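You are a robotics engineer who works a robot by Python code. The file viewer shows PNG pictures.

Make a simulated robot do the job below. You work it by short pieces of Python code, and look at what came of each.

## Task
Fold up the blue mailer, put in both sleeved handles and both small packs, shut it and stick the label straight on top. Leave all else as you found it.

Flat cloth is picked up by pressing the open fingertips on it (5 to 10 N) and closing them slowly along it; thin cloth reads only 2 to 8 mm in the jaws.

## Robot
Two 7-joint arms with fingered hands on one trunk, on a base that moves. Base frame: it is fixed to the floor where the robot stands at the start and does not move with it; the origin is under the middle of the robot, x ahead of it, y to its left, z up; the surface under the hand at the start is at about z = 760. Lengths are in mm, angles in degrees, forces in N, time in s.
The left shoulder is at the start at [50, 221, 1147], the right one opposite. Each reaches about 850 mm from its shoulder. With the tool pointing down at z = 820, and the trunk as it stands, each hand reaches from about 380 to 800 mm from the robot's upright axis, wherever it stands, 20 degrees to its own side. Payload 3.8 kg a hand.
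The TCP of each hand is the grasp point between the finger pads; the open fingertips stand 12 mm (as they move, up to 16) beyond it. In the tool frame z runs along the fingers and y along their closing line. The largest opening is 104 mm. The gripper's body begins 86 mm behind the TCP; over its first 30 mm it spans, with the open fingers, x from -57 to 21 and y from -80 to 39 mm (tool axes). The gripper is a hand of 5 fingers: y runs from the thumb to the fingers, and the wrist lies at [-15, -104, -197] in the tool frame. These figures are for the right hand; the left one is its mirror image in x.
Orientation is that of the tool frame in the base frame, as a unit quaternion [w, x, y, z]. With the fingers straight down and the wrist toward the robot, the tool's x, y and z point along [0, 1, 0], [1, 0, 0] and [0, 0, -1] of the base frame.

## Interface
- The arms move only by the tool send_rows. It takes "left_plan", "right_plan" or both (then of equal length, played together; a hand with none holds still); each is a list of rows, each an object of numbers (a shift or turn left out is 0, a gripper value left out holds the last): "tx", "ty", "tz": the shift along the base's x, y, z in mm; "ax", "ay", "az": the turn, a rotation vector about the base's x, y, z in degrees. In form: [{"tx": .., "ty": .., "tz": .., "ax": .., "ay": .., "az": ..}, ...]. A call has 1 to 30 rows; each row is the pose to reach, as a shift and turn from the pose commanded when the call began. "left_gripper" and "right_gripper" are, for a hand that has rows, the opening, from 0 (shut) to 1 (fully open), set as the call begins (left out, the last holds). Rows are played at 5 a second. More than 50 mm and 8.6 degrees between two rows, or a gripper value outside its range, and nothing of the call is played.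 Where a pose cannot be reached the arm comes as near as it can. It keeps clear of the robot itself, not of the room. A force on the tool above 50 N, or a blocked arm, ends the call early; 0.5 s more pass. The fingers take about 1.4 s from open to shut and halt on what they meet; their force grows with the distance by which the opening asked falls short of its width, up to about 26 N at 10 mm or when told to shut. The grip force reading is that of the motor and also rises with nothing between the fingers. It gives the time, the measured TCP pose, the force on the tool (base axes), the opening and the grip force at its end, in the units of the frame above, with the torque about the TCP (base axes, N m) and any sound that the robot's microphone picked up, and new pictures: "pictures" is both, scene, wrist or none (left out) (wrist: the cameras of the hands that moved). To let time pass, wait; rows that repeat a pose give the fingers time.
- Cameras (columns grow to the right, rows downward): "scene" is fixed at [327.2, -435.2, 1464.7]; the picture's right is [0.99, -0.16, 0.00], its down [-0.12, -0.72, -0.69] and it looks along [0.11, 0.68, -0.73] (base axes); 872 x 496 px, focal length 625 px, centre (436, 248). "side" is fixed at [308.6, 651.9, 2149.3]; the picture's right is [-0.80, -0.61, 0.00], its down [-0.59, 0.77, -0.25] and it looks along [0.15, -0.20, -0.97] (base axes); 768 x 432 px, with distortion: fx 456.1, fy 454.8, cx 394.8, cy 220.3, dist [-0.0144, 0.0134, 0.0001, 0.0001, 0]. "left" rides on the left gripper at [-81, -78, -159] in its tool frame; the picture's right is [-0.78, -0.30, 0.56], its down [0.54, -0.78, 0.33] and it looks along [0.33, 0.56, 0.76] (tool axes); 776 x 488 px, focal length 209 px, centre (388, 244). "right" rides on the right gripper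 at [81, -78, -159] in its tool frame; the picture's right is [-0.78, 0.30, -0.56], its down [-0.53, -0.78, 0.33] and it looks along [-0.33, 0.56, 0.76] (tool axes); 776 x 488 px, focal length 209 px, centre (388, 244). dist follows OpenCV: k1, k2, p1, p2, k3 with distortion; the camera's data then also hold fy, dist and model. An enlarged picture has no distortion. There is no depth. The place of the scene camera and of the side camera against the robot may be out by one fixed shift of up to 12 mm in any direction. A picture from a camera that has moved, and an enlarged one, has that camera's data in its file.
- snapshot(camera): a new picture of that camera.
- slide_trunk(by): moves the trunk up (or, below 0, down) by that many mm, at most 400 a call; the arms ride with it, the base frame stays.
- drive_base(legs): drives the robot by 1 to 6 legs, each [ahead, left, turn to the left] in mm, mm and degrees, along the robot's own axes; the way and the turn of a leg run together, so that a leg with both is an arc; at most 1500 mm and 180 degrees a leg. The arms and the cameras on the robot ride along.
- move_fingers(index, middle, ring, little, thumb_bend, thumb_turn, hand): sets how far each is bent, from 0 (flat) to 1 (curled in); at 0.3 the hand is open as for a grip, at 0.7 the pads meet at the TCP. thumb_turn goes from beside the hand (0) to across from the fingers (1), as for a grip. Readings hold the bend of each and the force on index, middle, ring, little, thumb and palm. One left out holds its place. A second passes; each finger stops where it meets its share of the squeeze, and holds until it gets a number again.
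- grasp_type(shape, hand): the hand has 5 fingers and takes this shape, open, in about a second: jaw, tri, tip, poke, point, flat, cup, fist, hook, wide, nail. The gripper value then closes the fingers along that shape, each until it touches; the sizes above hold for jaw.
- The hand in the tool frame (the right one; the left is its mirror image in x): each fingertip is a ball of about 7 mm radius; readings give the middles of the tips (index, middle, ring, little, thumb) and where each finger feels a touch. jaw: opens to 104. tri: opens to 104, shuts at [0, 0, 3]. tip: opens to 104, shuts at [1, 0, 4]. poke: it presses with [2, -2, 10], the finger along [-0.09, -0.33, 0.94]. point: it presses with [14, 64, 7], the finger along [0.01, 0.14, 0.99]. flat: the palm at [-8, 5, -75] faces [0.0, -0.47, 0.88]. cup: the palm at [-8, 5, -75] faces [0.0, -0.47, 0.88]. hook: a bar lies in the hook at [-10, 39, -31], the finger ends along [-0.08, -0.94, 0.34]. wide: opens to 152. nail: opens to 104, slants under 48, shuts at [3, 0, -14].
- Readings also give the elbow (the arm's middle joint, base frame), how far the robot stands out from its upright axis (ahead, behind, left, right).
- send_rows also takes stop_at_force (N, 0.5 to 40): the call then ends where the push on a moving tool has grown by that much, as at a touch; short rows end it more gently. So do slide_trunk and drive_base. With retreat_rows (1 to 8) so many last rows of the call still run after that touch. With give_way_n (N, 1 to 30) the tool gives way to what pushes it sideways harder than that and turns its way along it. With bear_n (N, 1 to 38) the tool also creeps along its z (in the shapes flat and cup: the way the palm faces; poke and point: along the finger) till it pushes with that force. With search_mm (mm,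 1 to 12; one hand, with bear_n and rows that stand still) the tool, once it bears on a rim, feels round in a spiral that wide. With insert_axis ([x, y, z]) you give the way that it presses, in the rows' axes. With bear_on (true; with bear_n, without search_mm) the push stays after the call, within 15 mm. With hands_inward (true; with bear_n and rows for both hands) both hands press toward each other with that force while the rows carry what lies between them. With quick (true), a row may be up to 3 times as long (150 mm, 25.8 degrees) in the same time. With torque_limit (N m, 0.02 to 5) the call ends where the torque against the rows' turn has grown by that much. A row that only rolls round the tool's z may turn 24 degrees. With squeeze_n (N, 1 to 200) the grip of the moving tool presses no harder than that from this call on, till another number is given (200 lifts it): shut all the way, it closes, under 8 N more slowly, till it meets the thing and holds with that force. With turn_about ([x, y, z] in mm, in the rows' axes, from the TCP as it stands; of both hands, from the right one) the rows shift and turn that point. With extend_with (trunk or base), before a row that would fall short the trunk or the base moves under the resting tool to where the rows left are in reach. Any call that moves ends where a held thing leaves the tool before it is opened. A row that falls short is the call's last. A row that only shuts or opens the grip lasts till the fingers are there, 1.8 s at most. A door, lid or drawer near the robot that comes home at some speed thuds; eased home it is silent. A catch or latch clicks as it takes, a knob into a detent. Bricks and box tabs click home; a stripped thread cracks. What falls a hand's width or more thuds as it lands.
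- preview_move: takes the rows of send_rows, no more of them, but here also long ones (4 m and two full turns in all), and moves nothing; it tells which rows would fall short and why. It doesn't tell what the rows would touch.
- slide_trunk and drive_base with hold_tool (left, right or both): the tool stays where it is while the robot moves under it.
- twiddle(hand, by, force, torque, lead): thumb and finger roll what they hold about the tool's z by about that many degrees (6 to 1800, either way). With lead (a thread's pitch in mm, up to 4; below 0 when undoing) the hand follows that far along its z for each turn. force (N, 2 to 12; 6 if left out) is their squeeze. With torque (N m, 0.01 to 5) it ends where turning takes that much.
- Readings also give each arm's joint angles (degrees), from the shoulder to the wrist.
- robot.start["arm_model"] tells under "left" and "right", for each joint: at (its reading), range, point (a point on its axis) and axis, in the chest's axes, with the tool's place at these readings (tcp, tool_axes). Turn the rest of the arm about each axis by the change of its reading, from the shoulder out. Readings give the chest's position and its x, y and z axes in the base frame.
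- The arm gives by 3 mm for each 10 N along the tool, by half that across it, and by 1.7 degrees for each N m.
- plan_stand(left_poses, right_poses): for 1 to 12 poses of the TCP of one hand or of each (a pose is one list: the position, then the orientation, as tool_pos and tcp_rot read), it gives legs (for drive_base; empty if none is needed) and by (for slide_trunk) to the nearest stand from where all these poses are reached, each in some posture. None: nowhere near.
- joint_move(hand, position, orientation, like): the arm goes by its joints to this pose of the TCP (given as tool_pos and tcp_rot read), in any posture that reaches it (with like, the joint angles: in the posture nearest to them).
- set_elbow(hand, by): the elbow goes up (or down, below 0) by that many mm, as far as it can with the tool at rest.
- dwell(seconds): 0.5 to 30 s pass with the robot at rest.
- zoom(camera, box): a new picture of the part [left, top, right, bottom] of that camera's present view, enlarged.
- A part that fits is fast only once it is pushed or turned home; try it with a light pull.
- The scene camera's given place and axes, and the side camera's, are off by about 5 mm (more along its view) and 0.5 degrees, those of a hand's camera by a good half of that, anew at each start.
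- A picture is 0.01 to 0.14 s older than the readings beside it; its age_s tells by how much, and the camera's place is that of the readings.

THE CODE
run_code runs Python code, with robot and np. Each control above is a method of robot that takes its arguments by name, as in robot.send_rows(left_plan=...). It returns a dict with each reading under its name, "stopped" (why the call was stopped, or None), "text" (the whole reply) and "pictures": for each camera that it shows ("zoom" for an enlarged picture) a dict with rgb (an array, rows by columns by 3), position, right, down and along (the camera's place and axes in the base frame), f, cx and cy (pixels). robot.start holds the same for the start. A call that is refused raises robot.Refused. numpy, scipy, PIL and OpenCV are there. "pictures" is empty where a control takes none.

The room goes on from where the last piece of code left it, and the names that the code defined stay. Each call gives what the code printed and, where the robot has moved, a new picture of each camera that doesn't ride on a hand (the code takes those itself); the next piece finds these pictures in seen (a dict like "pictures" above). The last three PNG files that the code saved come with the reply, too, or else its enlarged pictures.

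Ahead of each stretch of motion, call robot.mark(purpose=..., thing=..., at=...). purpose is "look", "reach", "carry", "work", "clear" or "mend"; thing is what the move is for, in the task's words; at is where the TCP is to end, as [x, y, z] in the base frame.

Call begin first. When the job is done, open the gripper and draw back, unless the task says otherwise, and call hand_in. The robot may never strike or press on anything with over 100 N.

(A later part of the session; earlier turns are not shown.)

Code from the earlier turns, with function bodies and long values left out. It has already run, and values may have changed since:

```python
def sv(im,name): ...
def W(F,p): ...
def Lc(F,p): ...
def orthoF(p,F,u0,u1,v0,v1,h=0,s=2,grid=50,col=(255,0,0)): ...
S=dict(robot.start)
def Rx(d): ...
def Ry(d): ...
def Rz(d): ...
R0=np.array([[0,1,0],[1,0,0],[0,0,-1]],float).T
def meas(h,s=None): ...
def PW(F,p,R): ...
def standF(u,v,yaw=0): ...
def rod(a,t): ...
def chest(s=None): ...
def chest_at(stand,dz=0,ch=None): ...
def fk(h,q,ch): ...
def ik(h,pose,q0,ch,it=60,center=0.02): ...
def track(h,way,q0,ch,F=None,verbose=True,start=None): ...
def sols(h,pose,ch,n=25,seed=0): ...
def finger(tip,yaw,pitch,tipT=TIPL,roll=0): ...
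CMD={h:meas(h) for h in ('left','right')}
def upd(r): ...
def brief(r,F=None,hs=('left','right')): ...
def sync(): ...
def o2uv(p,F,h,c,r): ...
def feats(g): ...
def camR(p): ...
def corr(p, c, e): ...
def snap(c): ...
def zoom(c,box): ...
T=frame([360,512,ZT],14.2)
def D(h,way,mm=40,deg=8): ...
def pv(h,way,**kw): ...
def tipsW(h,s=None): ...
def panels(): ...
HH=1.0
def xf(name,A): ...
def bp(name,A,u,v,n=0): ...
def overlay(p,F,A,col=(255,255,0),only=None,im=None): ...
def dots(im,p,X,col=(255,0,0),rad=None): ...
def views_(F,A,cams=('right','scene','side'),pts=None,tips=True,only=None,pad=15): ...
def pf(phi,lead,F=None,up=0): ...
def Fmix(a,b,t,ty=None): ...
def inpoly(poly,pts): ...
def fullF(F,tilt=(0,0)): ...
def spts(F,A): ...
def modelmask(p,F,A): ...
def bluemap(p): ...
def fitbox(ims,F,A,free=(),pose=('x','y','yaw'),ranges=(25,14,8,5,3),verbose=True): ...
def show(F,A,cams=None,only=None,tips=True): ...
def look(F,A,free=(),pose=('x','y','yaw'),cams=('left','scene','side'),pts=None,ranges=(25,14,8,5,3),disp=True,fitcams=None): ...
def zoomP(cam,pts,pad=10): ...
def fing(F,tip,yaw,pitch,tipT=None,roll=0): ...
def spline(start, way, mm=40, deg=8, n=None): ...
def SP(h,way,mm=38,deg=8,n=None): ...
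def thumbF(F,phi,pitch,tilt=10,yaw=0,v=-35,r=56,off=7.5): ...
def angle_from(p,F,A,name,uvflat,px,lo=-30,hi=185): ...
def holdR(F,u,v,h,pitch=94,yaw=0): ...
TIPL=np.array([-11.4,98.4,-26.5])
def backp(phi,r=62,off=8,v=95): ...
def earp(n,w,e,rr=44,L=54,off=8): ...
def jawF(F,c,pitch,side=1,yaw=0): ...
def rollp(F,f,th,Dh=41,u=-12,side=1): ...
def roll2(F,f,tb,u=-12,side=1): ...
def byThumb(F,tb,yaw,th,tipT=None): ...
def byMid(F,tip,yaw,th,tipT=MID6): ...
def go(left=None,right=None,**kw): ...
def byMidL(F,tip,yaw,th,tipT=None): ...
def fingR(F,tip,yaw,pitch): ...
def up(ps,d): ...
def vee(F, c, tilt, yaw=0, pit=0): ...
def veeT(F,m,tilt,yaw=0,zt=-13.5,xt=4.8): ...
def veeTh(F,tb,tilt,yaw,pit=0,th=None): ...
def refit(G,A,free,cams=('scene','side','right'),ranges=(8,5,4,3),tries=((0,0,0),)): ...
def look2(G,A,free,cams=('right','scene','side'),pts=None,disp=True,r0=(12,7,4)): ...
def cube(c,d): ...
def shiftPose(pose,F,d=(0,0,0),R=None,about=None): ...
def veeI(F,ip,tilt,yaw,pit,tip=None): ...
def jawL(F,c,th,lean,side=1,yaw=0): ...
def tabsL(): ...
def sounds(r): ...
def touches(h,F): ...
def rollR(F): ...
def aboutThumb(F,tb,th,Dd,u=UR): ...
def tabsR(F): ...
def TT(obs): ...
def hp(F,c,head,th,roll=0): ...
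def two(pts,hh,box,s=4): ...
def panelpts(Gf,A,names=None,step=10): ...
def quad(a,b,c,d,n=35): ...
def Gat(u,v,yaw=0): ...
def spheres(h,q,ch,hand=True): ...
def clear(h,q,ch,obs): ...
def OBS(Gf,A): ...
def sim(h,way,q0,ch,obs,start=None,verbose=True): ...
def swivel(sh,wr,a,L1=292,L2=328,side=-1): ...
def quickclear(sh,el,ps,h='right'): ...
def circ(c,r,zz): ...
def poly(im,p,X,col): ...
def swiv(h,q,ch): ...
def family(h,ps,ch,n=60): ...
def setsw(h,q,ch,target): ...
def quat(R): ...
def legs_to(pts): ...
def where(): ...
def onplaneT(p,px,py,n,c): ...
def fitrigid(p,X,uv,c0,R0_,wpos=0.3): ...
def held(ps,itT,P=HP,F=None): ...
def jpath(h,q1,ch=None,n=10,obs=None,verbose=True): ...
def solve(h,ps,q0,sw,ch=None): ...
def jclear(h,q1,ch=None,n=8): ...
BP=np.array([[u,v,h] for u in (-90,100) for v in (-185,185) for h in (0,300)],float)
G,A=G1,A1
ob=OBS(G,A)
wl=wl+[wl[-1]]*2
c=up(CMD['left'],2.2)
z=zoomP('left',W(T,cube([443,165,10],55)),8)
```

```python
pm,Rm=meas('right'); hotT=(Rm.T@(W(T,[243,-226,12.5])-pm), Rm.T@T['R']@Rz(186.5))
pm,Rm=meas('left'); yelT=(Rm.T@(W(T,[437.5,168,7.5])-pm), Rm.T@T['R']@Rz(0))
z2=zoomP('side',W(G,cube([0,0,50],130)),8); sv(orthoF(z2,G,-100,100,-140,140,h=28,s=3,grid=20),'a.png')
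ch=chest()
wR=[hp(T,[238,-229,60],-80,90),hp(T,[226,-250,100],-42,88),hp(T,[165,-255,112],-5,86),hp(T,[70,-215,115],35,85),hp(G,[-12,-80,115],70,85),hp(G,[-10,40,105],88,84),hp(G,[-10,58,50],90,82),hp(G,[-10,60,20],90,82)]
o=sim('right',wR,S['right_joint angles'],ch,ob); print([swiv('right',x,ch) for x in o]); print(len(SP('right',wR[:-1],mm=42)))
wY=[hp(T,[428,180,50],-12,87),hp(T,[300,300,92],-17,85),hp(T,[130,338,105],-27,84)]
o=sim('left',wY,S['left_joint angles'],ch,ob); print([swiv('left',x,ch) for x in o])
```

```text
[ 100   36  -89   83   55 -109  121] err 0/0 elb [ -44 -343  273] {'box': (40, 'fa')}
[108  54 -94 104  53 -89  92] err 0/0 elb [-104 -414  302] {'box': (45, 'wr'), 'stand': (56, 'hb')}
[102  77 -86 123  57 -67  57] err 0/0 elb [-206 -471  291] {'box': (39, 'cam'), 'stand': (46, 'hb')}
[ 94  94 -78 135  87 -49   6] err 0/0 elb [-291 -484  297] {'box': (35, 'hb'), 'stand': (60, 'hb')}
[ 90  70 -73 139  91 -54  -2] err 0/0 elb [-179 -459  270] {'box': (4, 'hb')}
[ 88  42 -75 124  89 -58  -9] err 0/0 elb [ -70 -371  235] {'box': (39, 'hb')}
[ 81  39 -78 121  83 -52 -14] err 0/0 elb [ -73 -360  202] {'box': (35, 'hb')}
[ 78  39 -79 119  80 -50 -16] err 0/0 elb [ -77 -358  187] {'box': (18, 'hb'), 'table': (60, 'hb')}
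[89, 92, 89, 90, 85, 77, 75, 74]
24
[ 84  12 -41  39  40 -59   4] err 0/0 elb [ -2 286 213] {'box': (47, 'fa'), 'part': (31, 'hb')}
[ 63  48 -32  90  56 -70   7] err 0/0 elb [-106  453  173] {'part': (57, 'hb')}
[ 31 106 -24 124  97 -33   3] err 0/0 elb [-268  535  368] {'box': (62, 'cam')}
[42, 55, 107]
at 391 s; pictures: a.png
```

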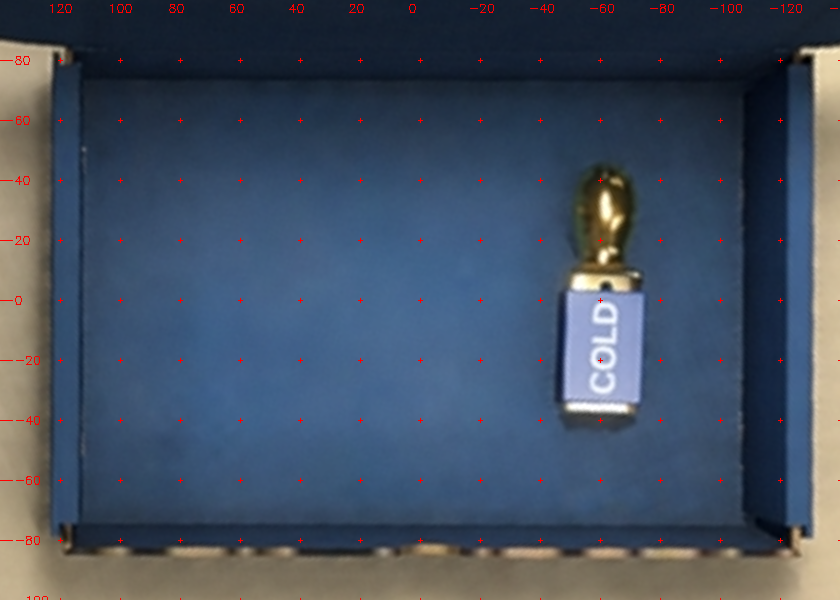

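```python
robot.mark(purpose='carry',thing='sleeved handle HOT and small yellow pack',at=W(G,[2,62,20]).tolist())
wR=[hp(T,[238,-229,60],-80,90),hp(T,[226,-250,100],-42,88),hp(T,[160,-258,112],-5,86),hp(T,[60,-235,115],36,85),hp(G,[-20,-135,115],68,85),hp(G,[-10,-20,110],86,84),hp(G,[-2,48,95],90,83),hp(G,[1,60,50],90,82)]
o=sim('right',wR,S['right_joint angles'],ch,ob)
wl=[shiftPose(CMD['left'],T,d=d) for d in ([-1,0.5,6],[-4,3,16],[-9,10,32])]
wr=[up(CMD['right'],d) for d in (6,16,32)]
r=go(left=wl,right=wr,squeeze_n=24,F=T)
z=zoomP('left',cube(meas('left')[0],55),8); sv(z['rgb'],'a.png')
z=zoomP('right',cube(meas('right')[0],50),8); sv(z['rgb'],'b.png')
```

```text
[ 100   36  -89   83   55 -109  121] err 0/0 elb [ -44 -343  273] {'box': (40, 'fa')}
[108  54 -94 104  53 -89  92] err 0/0 elb [-104 -414  302] {'box': (45, 'wr'), 'stand': (56, 'hb')}
[102  78 -86 124  57 -66  56] err 0/0 elb [-212 -472  291] {'box': (39, 'cam'), 'stand': (44, 'hb')}
[ 94  98 -78 135  93 -48  -1] err 0/0 elb [-314 -483  301] {'box': (57, 'hb'), 'stand': (56, 'hb')}
[ 91  84 -74 141 100 -51 -13] err 0/0 elb [-244 -480  287] {'box': (24, 'hb')}
[ 89  55 -73 129  96 -57 -15] err 0/0 elb [-114 -418  250] {'box': (40, 'hb')}
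[ 87  40 -75 121  90 -56 -13] err 0/0 elb [ -66 -364  230] {'box': (30, 'hb')}
[ 82  39 -77 118  84 -53 -16] err 0/0 elb [ -69 -356  203] {'box': (26, 'hb')}
t 392.2 stopped: None
  left p [430.9 177.5  42.9] err 3.6 0.2 F [ 0.5 -1.2 -0.4] w 49.4 ff [12.7, 8.2, 0.3, 0.1, 21.0, 0.0] q [84, 11, -40, 36, 38, -58, 6]
  right p [ 239.9 -224.5   48.6] err 2.1 0.3 F [-0.1  0.  -2.7] w 20.5 ff [11.8, 7.5, 3.1, 0.0, 20.7, 0.1] q [93, 33, -80, 80, 50, -112, 121]
  * left_touch : [[-7.3, 30.9, 4.4], [9.7, 27.9, 4.9], None, None, [0.9, -29.8, 2.8]]
  * right_touch : [[7.0, 13.9, 4.1], [-11.4, 14.1, 4.7], [-21.8, 11.6, 0.8], None, [0.0, -13.0, 2.3]]
  * left joints allow a turn about the tool's z of : [20.0, -40.0]
  * right joints allow a turn about the tool's z of : [60.0, -210.0]
at 392 s; pictures: scene, side, a.png, b.png
```

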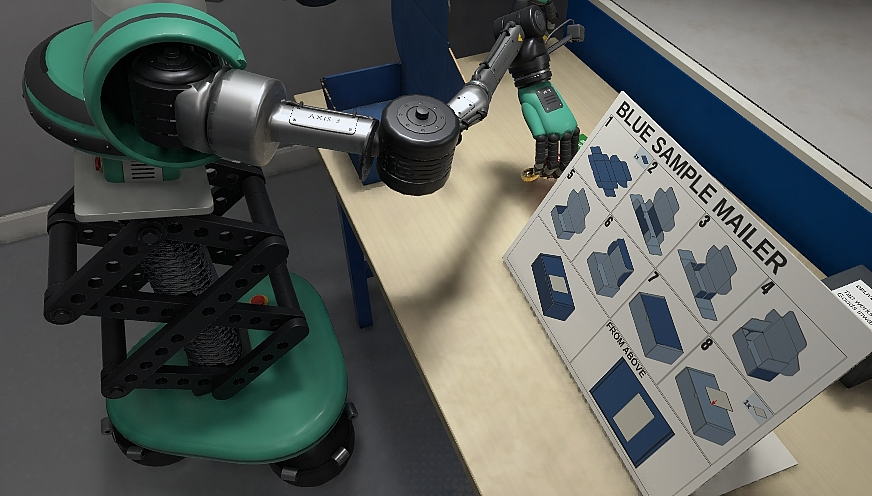

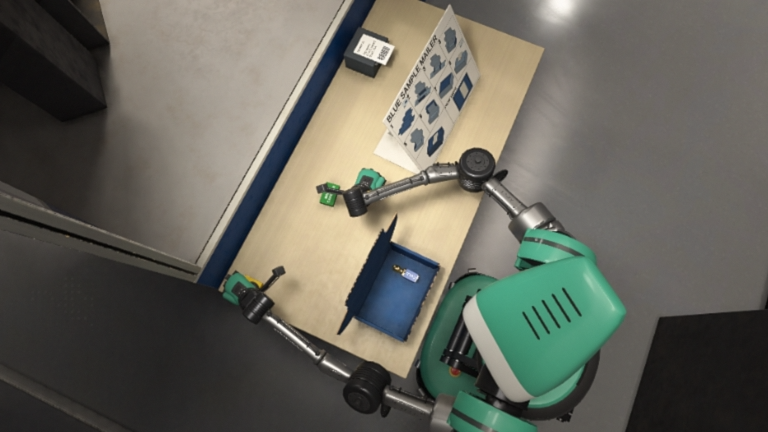

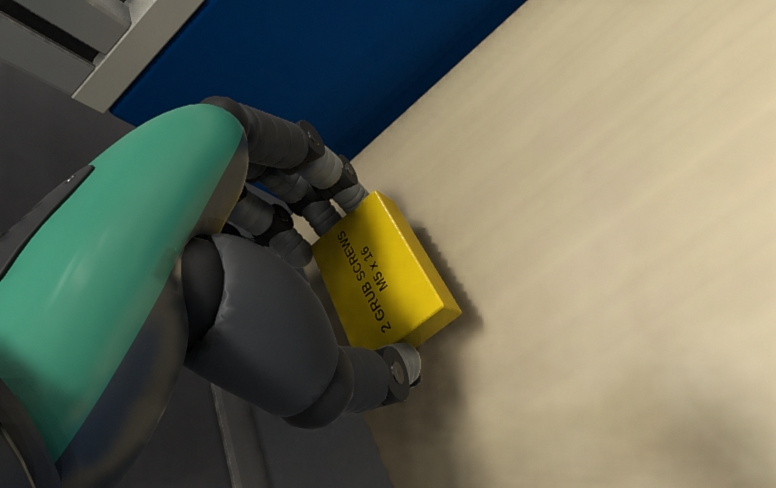

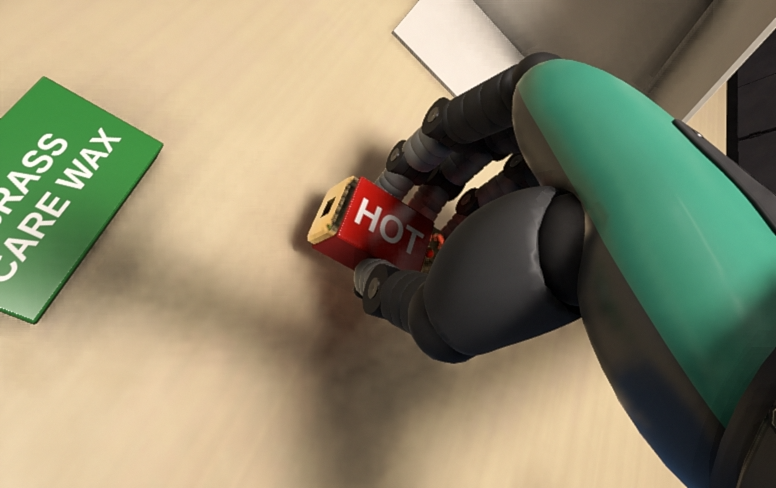

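```python
wr=SP('right',wR[1:],mm=42); wl=SP('left',[hp(T,[340,222,70],-16,86)],n=len(wr)); print(len(wr))
o=sim('left',[wl[-1]],S['left_joint angles'],ch,ob)
pv('right',wr)
r=go(left=wl,right=wr,F=G); where()
z=zoomP('right',cube(meas('right')[0],80),8); sv(z['rgb'],'a.png')
z2=zoomP('scene',W(G,cube([0,0,50],130)),8); sv(z2['rgb'],'b.png')
```

```text
25
[ 68  33 -37  80  45 -70  11] err 0/0 elb [-59 390 161] {'box': (64, 'fa'), 'part': (59, 'hb')}
every row is in reach
t 397.7 stopped: None
  left p [302.6 209.2  69.1] err 1.6 0.1 F [-0.3 -0.1  1.4] w 49.1 ff [12.7, 8.2, 0.2, 0.0, 21.0, 0.0] q [68, 32, -36, 80, 44, -70, 10]
  right p [ 0.8 59.4 51.6] err 1.7 0.5 F [-0.4 -0.  -2.1] w 20.7 ff [12.0, 7.0, 3.3, 0.0, 21.4, 0.0] q [92, 39, -87, 118, 89, -46, -15]
  * left_touch : [[-7.4, 30.4, 3.5], [10.3, 27.8, 3.5], None, None, [0.8, -30.6, 3.6]]
  * right_touch : [[5.9, 14.4, 4.7], [-11.5, 13.6, 3.2], [-23.4, 11.5, -0.4], None, [-0.2, -12.9, 3.0]]
  * left joints allow a turn about the tool's z of : [70.0, -110.0]
  * right joints allow a turn about the tool's z of : [160.0, -170.0]
base T [-367.2   34.8] -1.4 elbows [([-58, 387, 161], 47), ([-61, -359, 238], 83)]
at 398 s; pictures: scene, side, a.png, b.png
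```

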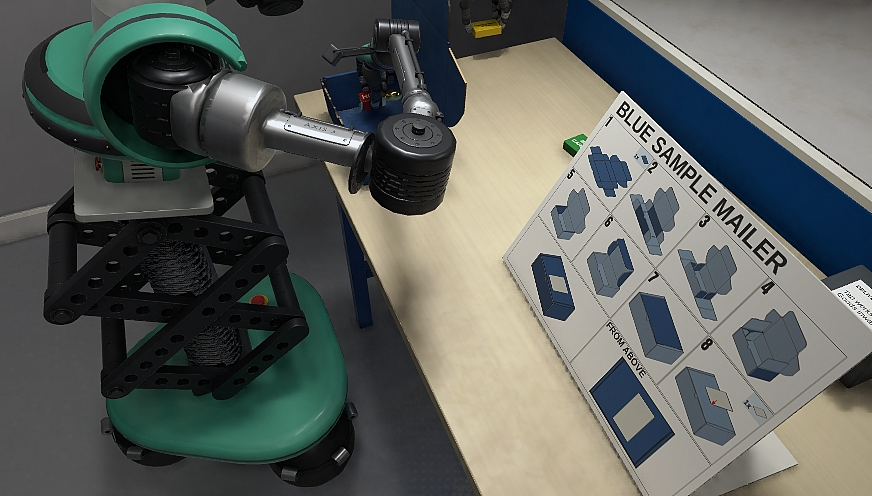

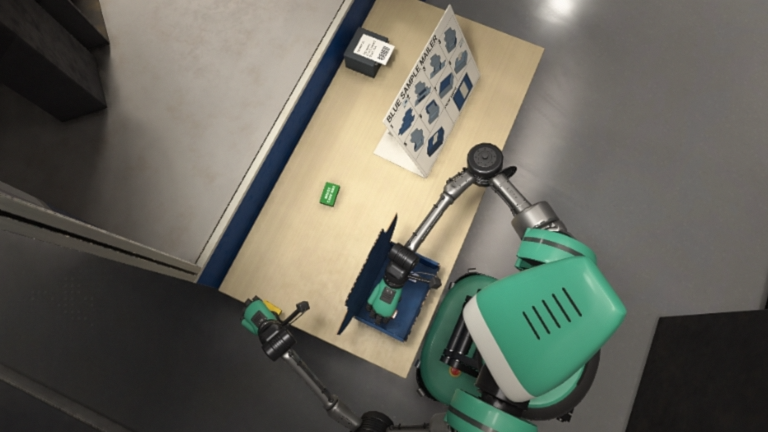

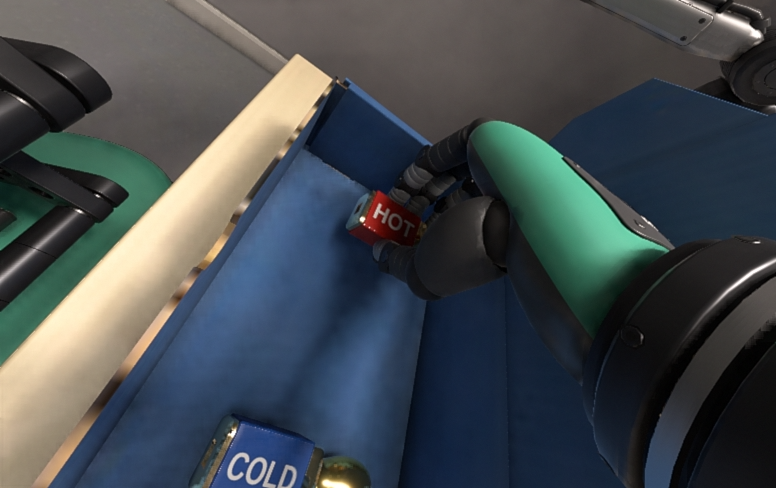

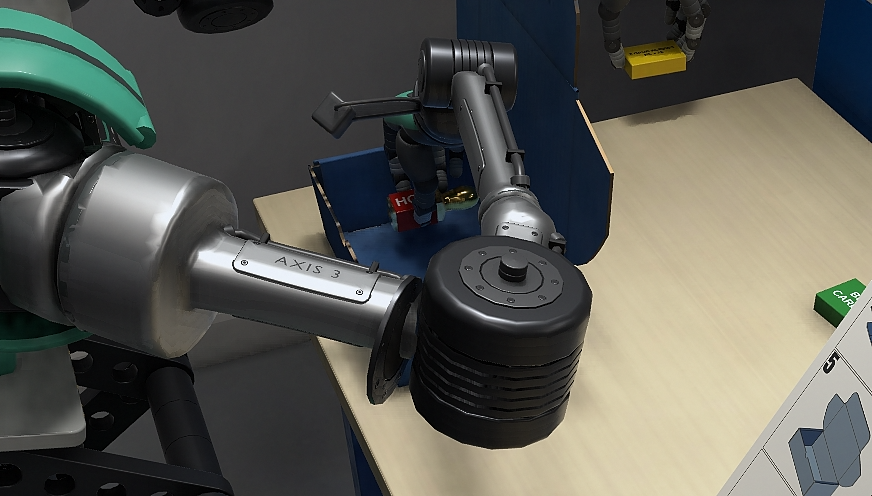

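```python
way=D('right',[hp(G,[2,60,15],90,84)],mm=5)
r=go(right=way,stop_at_force=3,F=G); print(Lc(G,tipsW('right')).round())
z=zoomP('right',cube(meas('right')[0],60),8); sv(z['rgb'],'a.png')
ch=chest()
wR=[hp(G,[1,52,65],90,84),hp(G,[-4,20,108],88,84),hp(G,[-18,-125,115],68,85),hp(T,[62,-235,112],36,85),hp(T,[170,-255,105],10,87),hp(T,[290,-215,85],6,89),hp(T,[343,-178,45],6.5,89.5),hp(T,[346,-175.5,14],6.5,89.5)]
o=sim('right',wR,S['right_joint angles'],ch,ob)
wY=[hp(T,[235,310,92],-20,85),hp(T,[112,338,105],-27,83),hp(T,[18,222,118],-62,85),hp(G,[-30,90,112],-90,87),hp(G,[-38,22,85],-100,88),hp(G,[-40,14,45],-100,88),hp(G,[-40,14,17],-100,88)]
o=sim('left',wY,S['left_joint angles'],ch,ob)
YP=np.array([[a,b,c_] for a in (-30,30) for b in (-20,20) for c_ in (-7.5,7.5)],float); print(held(wY[-1],yelT,YP).round().astype(int).tolist())
```

```text
t 399.9 stopped: stopped in row 8 (right hand): the force on the tool changed by as much as was asked; the commanded pose now lies on the row's line, as far along as the tool got
  left p [302.2 209.2  69.2] err 1.8 0.2 F [-0.8 -0.6 -0.8] w 49.1 ff [13.1, 7.9, 0.3, 0.1, 21.0, 0.0] q [68, 33, -36, 80, 44, -71, 10]
  right p [ 2.5 59.9 23.1] err 0.0 0.0 F [-1.1 -0.8 -1.5] w 20.7 ff [12.5, 7.7, 3.4, 0.1, 22.0, 0.0] q [89, 38, -89, 116, 86, -46, -15]
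  * left_touch : [[-7.2, 30.8, 4.0], [10.2, 28.9, 4.2], None, None, [-0.5, -30.1, 2.7]]
  * right_touch : [[5.9, 14.6, 4.5], [-10.1, 13.7, 3.7], [-22.9, 12.9, -1.4], None, [-0.2, -13.2, 1.8]]
  * right joints allow a turn about the tool's z of : [160.0, -170.0]
  * stopped in row 8 (right hand) : the force on the tool changed by as much as was asked; the commanded pose now lies on the row's line, as far along as the tool got
[[-3. 79. 21.]
 [13. 78. 21.]
 [31. 74. 25.]
 [46. 75. 37.]
 [ 3. 43. 19.]]
[ 90  40 -83 119  89 -51 -14] err 0/0 elb [ -62 -361  236] {'box': (25, 'hb')}
[ 91  46 -76 124  93 -56 -12] err 0/0 elb [ -81 -387  248] {'box': (30, 'hb')}
[ 85  81 -68 141  97 -52 -10] err 0/0 elb [-231 -477  280] {'box': (38, 'hb')}
[ 82  98 -67 135  93 -46  -1] err 0/0 elb [-312 -483  309] {'box': (20, 'hb')}
[ 81  77 -64 119  66 -61  34] err 0/0 elb [-213 -472  269] {'box': (56, 'cam'), 'stand': (49, 'hb')}
[ 86  50 -67  90  59 -65  32] err 0/0 elb [ -99 -403  238] {'box': (38, 'cam'), 'stand': (51, 'hb')}
[ 86  36 -69  72  56 -61  28] err 0/0 elb [ -57 -349  224] {}
[ 84  35 -70  70  55 -57  28] err 0/0 elb [ -56 -342  212] {'table': (53, 'hb')}
[ 51  60 -26 105  63 -68   9] err 0/0 elb [-161  494  181] {'box': (42, 'cam')}
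[ 36 112 -32 128 100 -27   1] err 0/0 elb [-285  529  389] {}
[ 52 102 -37 140 114 -44 -26] err 0/0 elb [-281  541  341] {'box': (48, 'hb')}
[ 59  60 -39 133  99 -75 -28] err 0/0 elb [-145  491  193] {'box': (51, 'hb')}
[ 66  45 -52 128  92 -77 -29] err 0/0 elb [-93 438 167] {'box': (54, 'wr')}
[ 63  46 -58 127  87 -72 -31] err 0/0 elb [-100  438  159] {'box': (34, 'hb')}
[ 61  46 -60 126  85 -69 -34] err 0/0 elb [-107  440  153] {'box': (21, 'hb'), 'table': (56, 'hb')}
[[-60, 44, 3], [-60, 44, 18], [-20, 44, 3], [-20, 44, 18], [-60, -16, 3], [-60, -16, 18], [-20, -16, 3], [-20, -16, 18]]
at 400 s; pictures: scene, side, a.png
```

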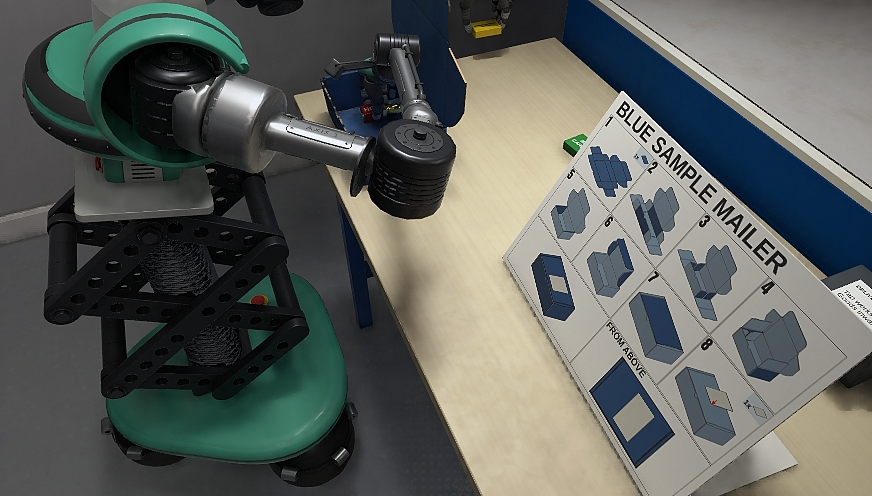

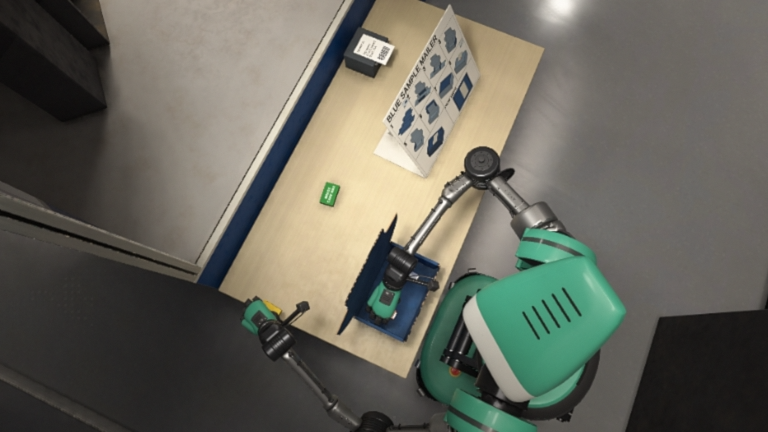

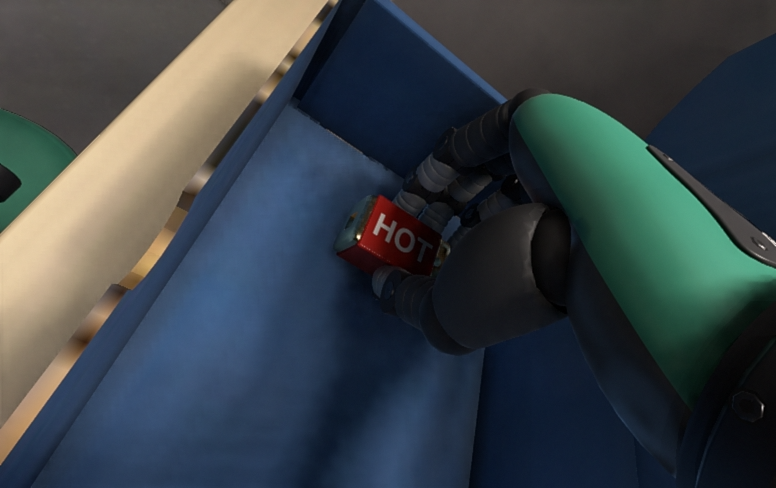

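```python
c0=CMD['right']; robot.mark(purpose='clear',thing='sleeved handle HOT',at=W(G,[-4,20,110]).tolist())
wr=[c0]*3+SP('right',[hp(G,[1,54,65],90,84),hp(G,[-4,25,110],88,84)],mm=32)
wl=SP('left',[hp(T,[275,275,88],-18,85)],n=len(wr))
r=go(right=wr,left=wl,right_gripper=0.4,F=G)
robot.mark(purpose='carry',thing='small yellow pack',at=W(G,[-40,14,17]).tolist())
wR=[hp(G,[-20,-125,117],68,85),hp(T,[55,-240,114],36,85),hp(T,[170,-258,105],10,87),hp(T,[290,-218,85],6,89),hp(T,[343,-178,48],6.5,89.5)]
wY=[hp(T,[215,322,95],-21,85),hp(T,[110,338,108],-28,83),hp(T,[16,222,120],-62,85),hp(G,[-30,90,114],-90,87),hp(G,[-37,22,88],-100,88),hp(G,[-39,12,48],-100,88)]
n=max(len(SP('right',wR,mm=40)),len(SP('left',wY,mm=40))); wr=SP('right',wR,n=n); wl=SP('left',wY,n=n); print(n,len(wr),len(wl))
r=go(right=wr,left=wl,right_gripper=0.62,F=G); where()
z=zoomP('left',cube(meas('left')[0],80),8); sv(z['rgb'],'a.png')
zg=zoomP('right',W(T,cube([344,-176,12],55)),8); sv(orthoF(zg,T,285,405,-236,-116,h=17.5,s=5,grid=20),'c.png')
```

```text
t 401.9 stopped: None
  left p [237.8 260.6  86.5] err 2.3 0.4 F [-0.8  0.1  0.2] w 48.7 ff [12.5, 10.0, 0.1, 0.0, 22.6, 0.1] q [57, 47, -28, 97, 53, -72, 10]
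  right p [ -5.   24.3 108.4] err 2.0 0.4 F [-0.2  0.1 -0.4] w 43.2 ff [0.0, 0.1, 0.0, 0.1, 0.0, 0.0] q [96, 46, -82, 124, 94, -53, -12]
  * left_touch : [[-7.3, 30.8, 3.8], [9.3, 28.3, 4.0], None, None, [0.5, -30.4, 3.6]]
  * left joints allow a turn about the tool's z of : [100.0, -160.0]
  * right joints allow a turn about the tool's z of : [160.0, -170.0]
16 16 16
t 405.9 stopped: None
  left p [-37.1  15.7  47.8] err 4.2 0.3 F [ 0.2  0.2 -0.7] w 48.0 ff [12.2, 9.1, 0.0, 0.1, 21.4, 0.0] q [54, 40, -47, 126, 83, -81, -32]
  right p [ 319.4 -189.    45.1] err 4.4 0.6 F [ 0.2 -1.  -0.3] w 63.9 ff [0.0, 0.0, 0.1, 0.0, 0.0, 0.0] q [94, 39, -82, 73, 63, -56, 32]
  * left_touch : [[-7.4, 30.7, 4.4], [9.7, 28.2, 4.0], None, None, [-0.2, -30.8, 2.8]]
  * left joints allow a turn about the tool's z of : [170.0, -50.0]
  * right joints allow a turn about the tool's z of : [90.0, -60.0]
base T [-367.1   34.9] -1.4 elbows [([-112, 418, 123], 54), ([-51, -357, 254], 84)]
at 406 s; pictures: scene, side, a.png, c.png
```

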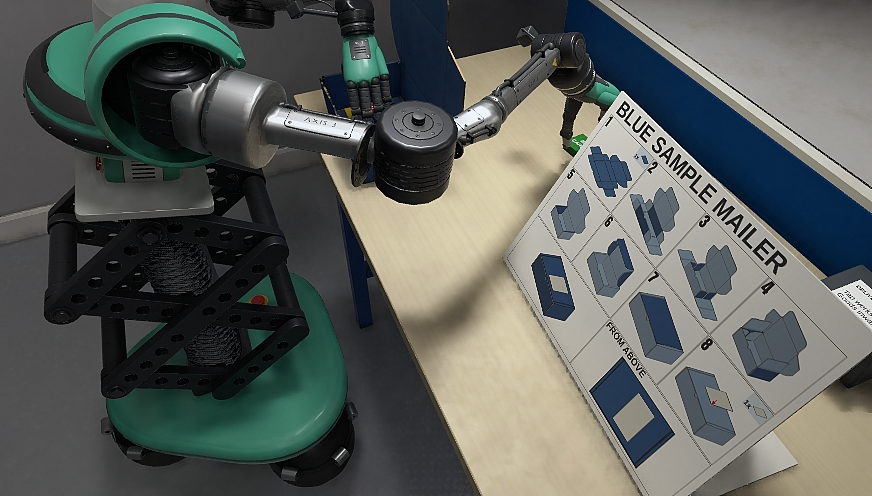

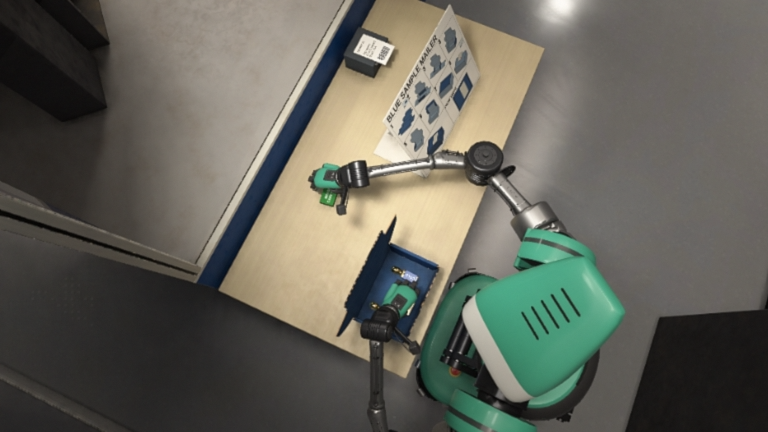

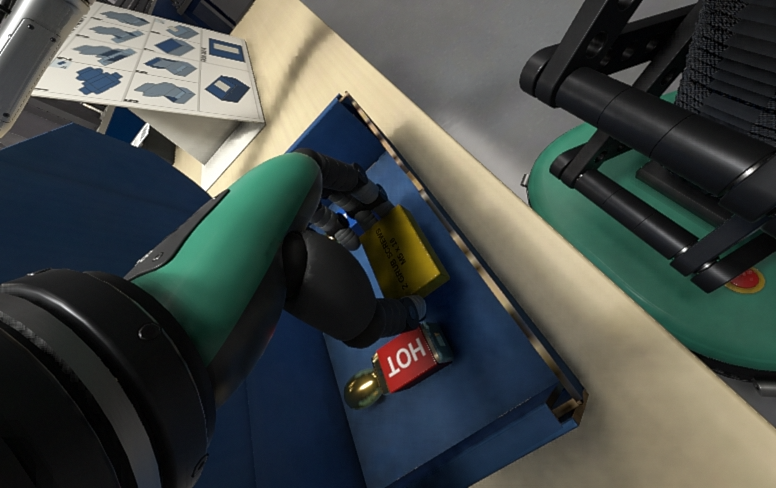

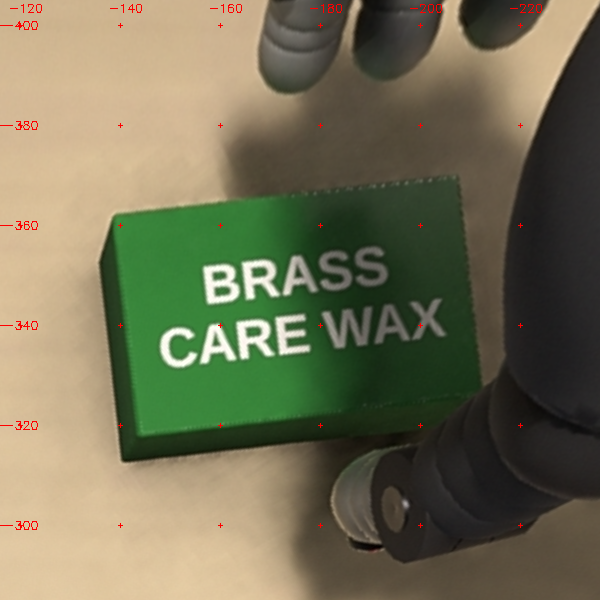

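```python
G1,A1=look2(G,A,('front','back','lid'),cams=('left','scene','side'),pts=BP,disp=False); G,A=G1,A1; ob=OBS(G,A)
z=zoomP('left',W(G,cube([0,20,20],90)),8); sv(orthoF(z,G,-100,100,-140,140,h=28,s=3,grid=20),'a.png')
print(Lc(G,tipsW('left')).round()); print(held(meas('left'),yelT,YP).round().astype(int).tolist())
```

```text
fit T [29. 29.  0.] yaw -2.1 {'front': 87.2, 'back': 86.4, 'lid': 2.0} n 360 med 0.74 inl 0.66
[[-49. -21.  45.]
 [-34. -22.  45.]
 [-15. -20.  48.]
 [  0. -23.  61.]
 [-32.  46.  44.]]
[[-58, 41, 34], [-58, 41, 49], [-18, 41, 34], [-18, 41, 49], [-58, -19, 33], [-58, -19, 48], [-18, -19, 33], [-18, -19, 48]]
at 406 s; pictures: a.png
```

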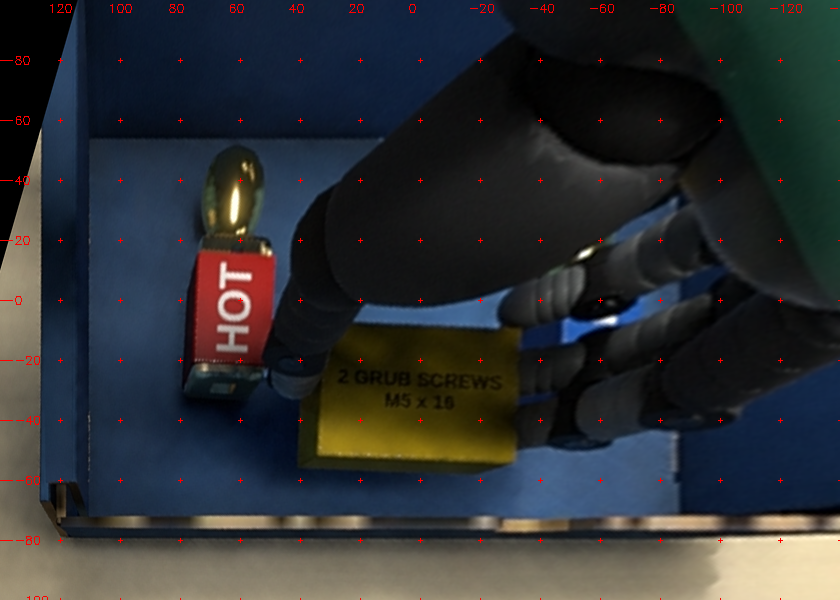

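```python
sync()
pl_=Lc(G,CMD['left'][0]); print(pl_.round(1))
wl=SP('left',[shiftPose(CMD['left'],G,d=[-41-pl_[0],2.5-pl_[1],-13]),shiftPose(CMD['left'],G,d=[-41-pl_[0],2.5-pl_[1],12-pl_[2]])],n=9)
wr=SP('right',[hp(T,[344.5,-174.5,30],6.5,89.5),hp(T,[344.5,-174,13.5],6.5,89.5)],n=7); wr=wr+[wr[-1]]*2
r=go(left=wl,right=wr,stop_at_force=3,F=G)
print(Lc(G,tipsW('left')).round(1)); print(Lc(T,tipsW('right')).round(1))
z=zoomP('left',cube(meas('left')[0],70),8); sv(z['rgb'],'a.png')
z=zoomP('right',cube(meas('right')[0],55),8); sv(z['rgb'],'b.png')
```

```text
[-37.5  11.1  47.8]
t 408.3 stopped: stopped in row 9 (left hand): the force on the tool changed by as much as was asked; the commanded pose now lies on the row's line, as far along as the tool got
  left p [-42.9   0.2  18.7] err 0.0 0.0 F [-1.2  0.3 -0.3] w 48.0 ff [12.4, 9.6, 0.0, 0.1, 21.6, 0.1] q [51, 39, -50, 126, 79, -78, -33]
  right p [ 325.8 -190.8   14.2] err 0.0 0.0 F [-0.2 -0.1  0.3] w 63.9 ff [0.0, 0.0, 0.0, 0.0, 0.0, 0.0] q [91, 36, -82, 70, 61, -52, 32]
  * left_touch : [[-6.8, 29.6, 3.6], [10.4, 27.9, 2.9], None, None, [-0.6, -30.8, 2.9]]
  * left joints allow a turn about the tool's z of : [170.0, -100.0]
  * right joints allow a turn about the tool's z of : [80.0, -60.0]
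  * stopped in row 9 (left hand) : the force on the tool changed by as much as was asked; the commanded pose now lies on the row's line, as far along as the tool got
[[-54.2 -32.   16.4]
 [-39.2 -33.2  15.6]
 [-20.  -31.4  19.3]
 [ -5.1 -33.9  32.1]
 [-37.5  34.6  14.9]]
[[ 385.3 -163.1   11. ]
 [ 387.3 -180.2   10.5]
 [ 390.3 -196.2   14.8]
 [ 393.  -209.7   27.4]
 [ 307.  -178.5    9.7]]
at 408 s; pictures: scene, side, a.png, b.png
```

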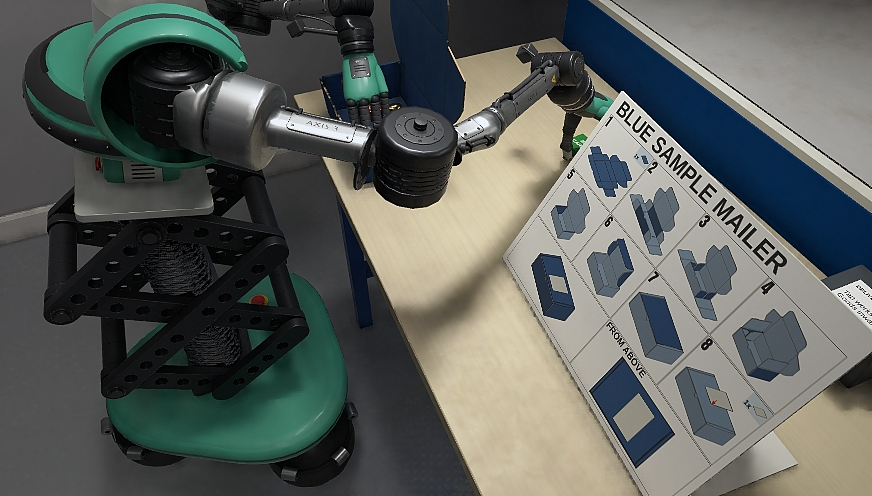

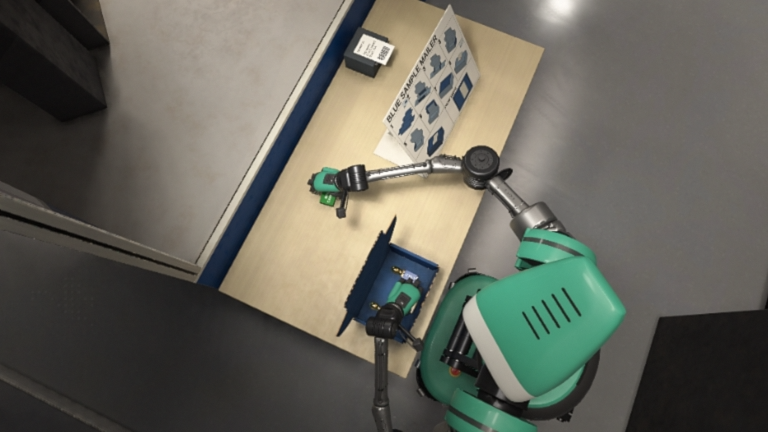

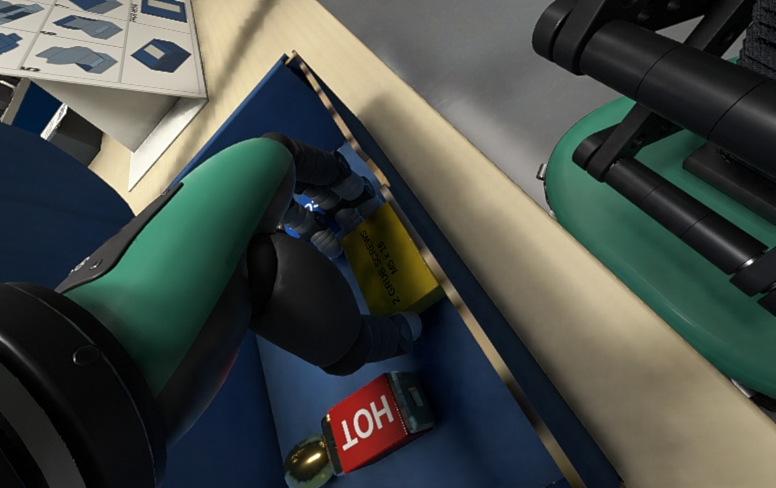

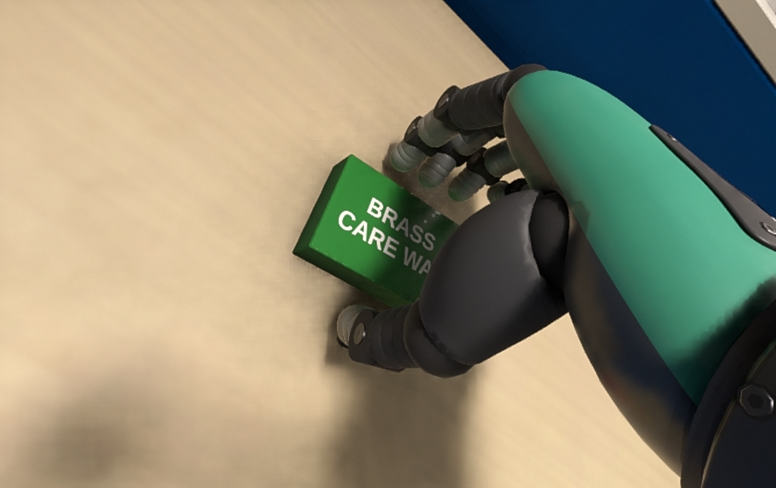

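```python
robot.mark(purpose='clear',thing='small yellow pack',at=W(G,[-35,5,100]).tolist())
c0=CMD['left']
wl=[c0]*4+[shiftPose(c0,G,d=d) for d in ([0,0,8],[1,0,25],[3,2,50],[6,8,80])]
r=go(left=wl,right=[CMD['right']]*len(wl),left_gripper=0.66,right_gripper=0.0,squeeze_n=16,F=G); touches('right',T)
z=zoomP('left',W(G,cube([0,0,20],90)),8); sv(z['rgb'],'a.png')
z=zoomP('right',cube(meas('right')[0],55),8); sv(z['rgb'],'b.png')
```

```text
t 411.6 stopped: None
  left p [-37.1  10.2  99.3] err 2.1 0.1 F [-0.4 -0.6 -0.9] w 69.1 ff [0.0, 0.0, 0.1, 0.0, 0.1, 0.1] q [60, 38, -44, 127, 88, -86, -27]
  right p [ 325.9 -190.9   13.9] err 0.3 0.0 F [0.  0.  0.6] w 39.5 ff [8.6, 4.4, 2.5, 0.0, 15.7, 0.0] q [91, 36, -82, 70, 61, -52, 32]
  * right_touch : [[7.2, 22.0, 3.8], [-9.7, 20.6, 4.2], [-27.2, 21.3, -0.3], None, [0.9, -22.6, 2.6]]
  * left joints allow a turn about the tool's z of : [170.0, -50.0]
  * right joints allow a turn about the tool's z of : [80.0, -60.0]
right touch [[368.6, -164.0, 10.4], [369.3, -181.0, 10.0], [372.0, -198.2, 14.6], None, [325.1, -175.6, 11.0]]
at 412 s; pictures: scene, side, a.png, b.png
```

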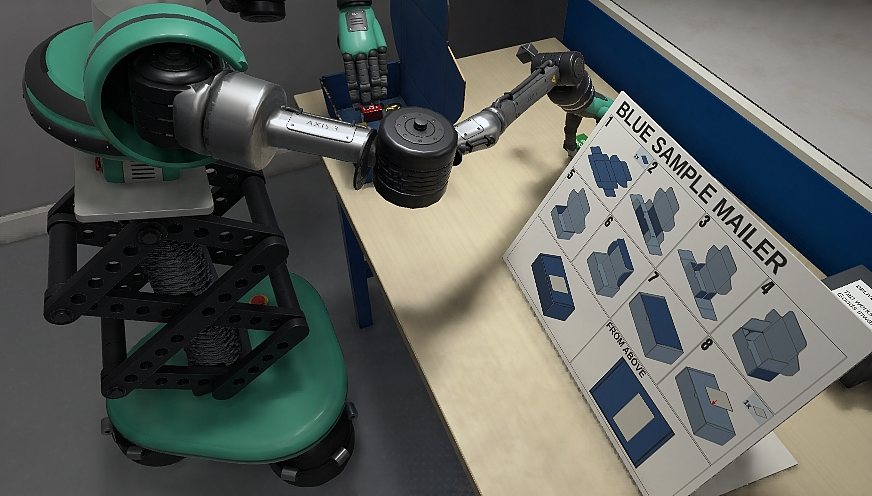

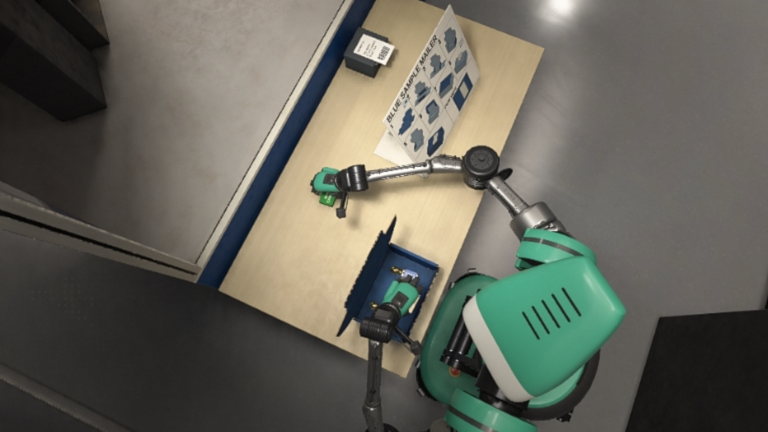

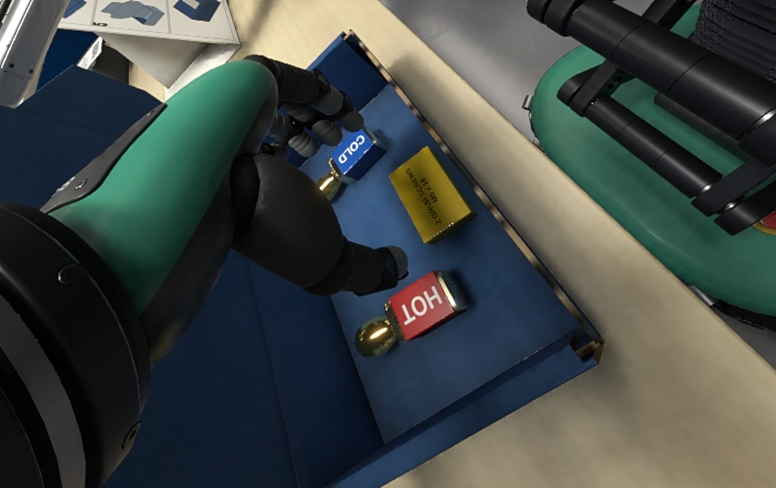

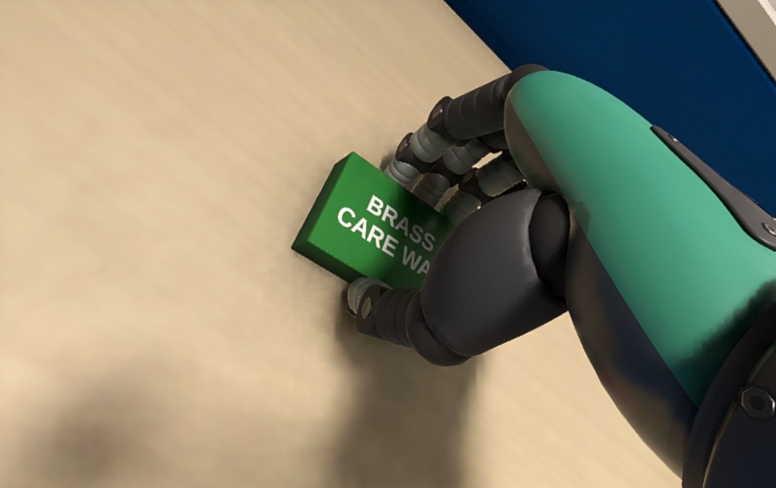

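```python
print('HH',HH,'TIPL',TIPL)
pm,Rm=meas('right'); grnT=(Rm.T@(W(T,[346.5,-175.5,8.7])-pm), Rm.T@T['R']@Rz(6.5))
GP=np.array([[a,b,c_] for a in (-22.5,22.5) for b in (-35,35) for c_ in (-8.7,8.7)],float)
ch=chest()
wR=[hp(T,[340,-180,48],6.5,89.5),hp(T,[285,-222,88],6,89),hp(T,[168,-258,108],10,87),hp(T,[55,-240,116],36,86),hp(G,[-20,-130,118],68,87),hp(G,[5,-30,108],87,89),hp(G,[14,-2,80],90,89.5),hp(G,[15,0,45],90,89.5),hp(G,[15,0,17],90,89.5)]
o=sim('right',wR,S['right_joint angles'],ch,ob); print(held(wR[-1],grnT,GP).round().astype(int).tolist())
Ru=lambda y,z: np.column_stack([np.cross(y,z),y,z]).astype(float)
def tuckL(A,psi,lag=0,r=48,v=84,lid=None,out=0):
    a=dict(A); a['tuck']=psi
    if lid is not None: a['lid']=lid
    c=bp('tuck',a,303.5+r,v+out); w=a['back']+a['lid']+psi-90-lag
    return PW(G,c,Ry(-w)@Ru([1,0,0],[0,-1,0]))
print(bp('lid',A,303.5,84),bp('lid',A,154,0))
wT=[hp(G,[-30,80,125],-90,84),PW(G,[-10,215,170],Rz(-75)@Rx(25)@Ry(-35)@R0),tuckL(A,2,out=110)]
for chx in (ch,chest_at(standF(-500,30,-2))):
    print('--'); o=sim('left',wT+[tuckL(A,2),tuckL(A,50),tuckL(A,108,10),tuckL(A,48,out=110)],S['left_joint angles'],chx,ob)
print((G['R'].T@wT[1][1]).round(2))
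```

```text
HH 1.0 TIPL [-11.4  98.4 -26.5]
[ 93  39 -80  74  62 -57  32] err 0/0 elb [ -56 -359  249] {}
[ 93  54 -76  92  63 -62  34] err 0/0 elb [-104 -414  261] {}
[ 88  79 -71 120  67 -59  34] err 0/0 elb [-216 -474  279] {'box': (42, 'cam'), 'stand': (46, 'hb')}
[ 85 100 -69 135  95 -48  -2] err 0/0 elb [-319 -483  311] {'box': (67, 'hb'), 'stand': (61, 'hb')}
[ 84  80 -66 141  96 -56  -8] err 0/0 elb [-222 -476  278] {'box': (25, 'hb')}
[ 86  50 -69 125  94 -65 -16] err 0/0 elb [ -97 -403  238] {'box': (23, 'hb')}
[ 84  43 -72 120  90 -65 -18] err 0/0 elb [ -77 -377  222] {'box': (12, 'hb')}
[ 81  43 -74 119  86 -62 -20] err 0/0 elb [ -81 -376  207] {'box': (11, 'hb')}
[ 78  43 -75 117  84 -60 -21] err 0/0 elb [ -86 -375  195] {'box': (10, 'hb'), 'table': (56, 'hb')}
[[51, -24, 3], [51, -24, 20], [-19, -24, 3], [-19, -24, 21], [52, 21, 3], [52, 21, 20], [-18, 21, 3], [-18, 21, 21]]
[ 85.64679702  84.         227.78356879] [81.42958137  0.         78.34306192]
--
[ 54  57 -32 133  99 -77 -28] err 0/0 elb [-145  483  175] {'box': (56, 'wr')}
[ -6  42  38 134 117 -75 -72] err 0/0 elb [-324  463   95] {'box': (66, 'hb')}
[ 14  41  21 123 109 -55  46] err 0/0 elb [-249  449   79] {}
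[ 21  41   2 132  87 -42  63] err 0/0 elb [-221  440   77] {'box': (18, 'hb')}
[ 14  11   8 125 114 -55 -17] err 0/0 elb [-254  310    7] {'box': (11, 'hb')}
[ 24   3   9 104 131 -87 -71] err 0/0 elb [-205  269   10] {'box': (-13, 'hb')}
[ 16  16  24 117 123 -67 -12] err 0/0 elb [-244  341   16] {'box': (0, 'hb')}
--
[ 71  46 -44 103 100 -82 -42] err 0/0 elb [-211  434  190] {'box': (58, 'hb')}
[ 23  66   2 109 129 -59 -84] err 0/0 elb [-354  511  181] {'box': (66, 'hb')}
[ 43  38   1  93 106 -58  38] err 0/0 elb [-267  420  107] {}
[ 45  31  -9 102  91 -48  50] err 0/0 elb [-252  386   91] {'box': (18, 'hb')}
[ 37   9   6  95 112 -60 -22] err 0/0 elb [-270  287   40] {'box': (11, 'hb')}
[ 50   3  10  67 126 -95 -79] err 0/0 elb [-218  260   73] {'box': (-13, 'hb')}
[ 41  15  17  87 117 -72 -19] err 0/0 elb [-259  326   56] {'box': (0, 'hb')}
[[ 0.88 -0.02  0.48]
 [ 0.23 -0.85 -0.46]
 [ 0.42  0.52 -0.74]]
at 412 s; pictures: none, as the robot has not moved
```

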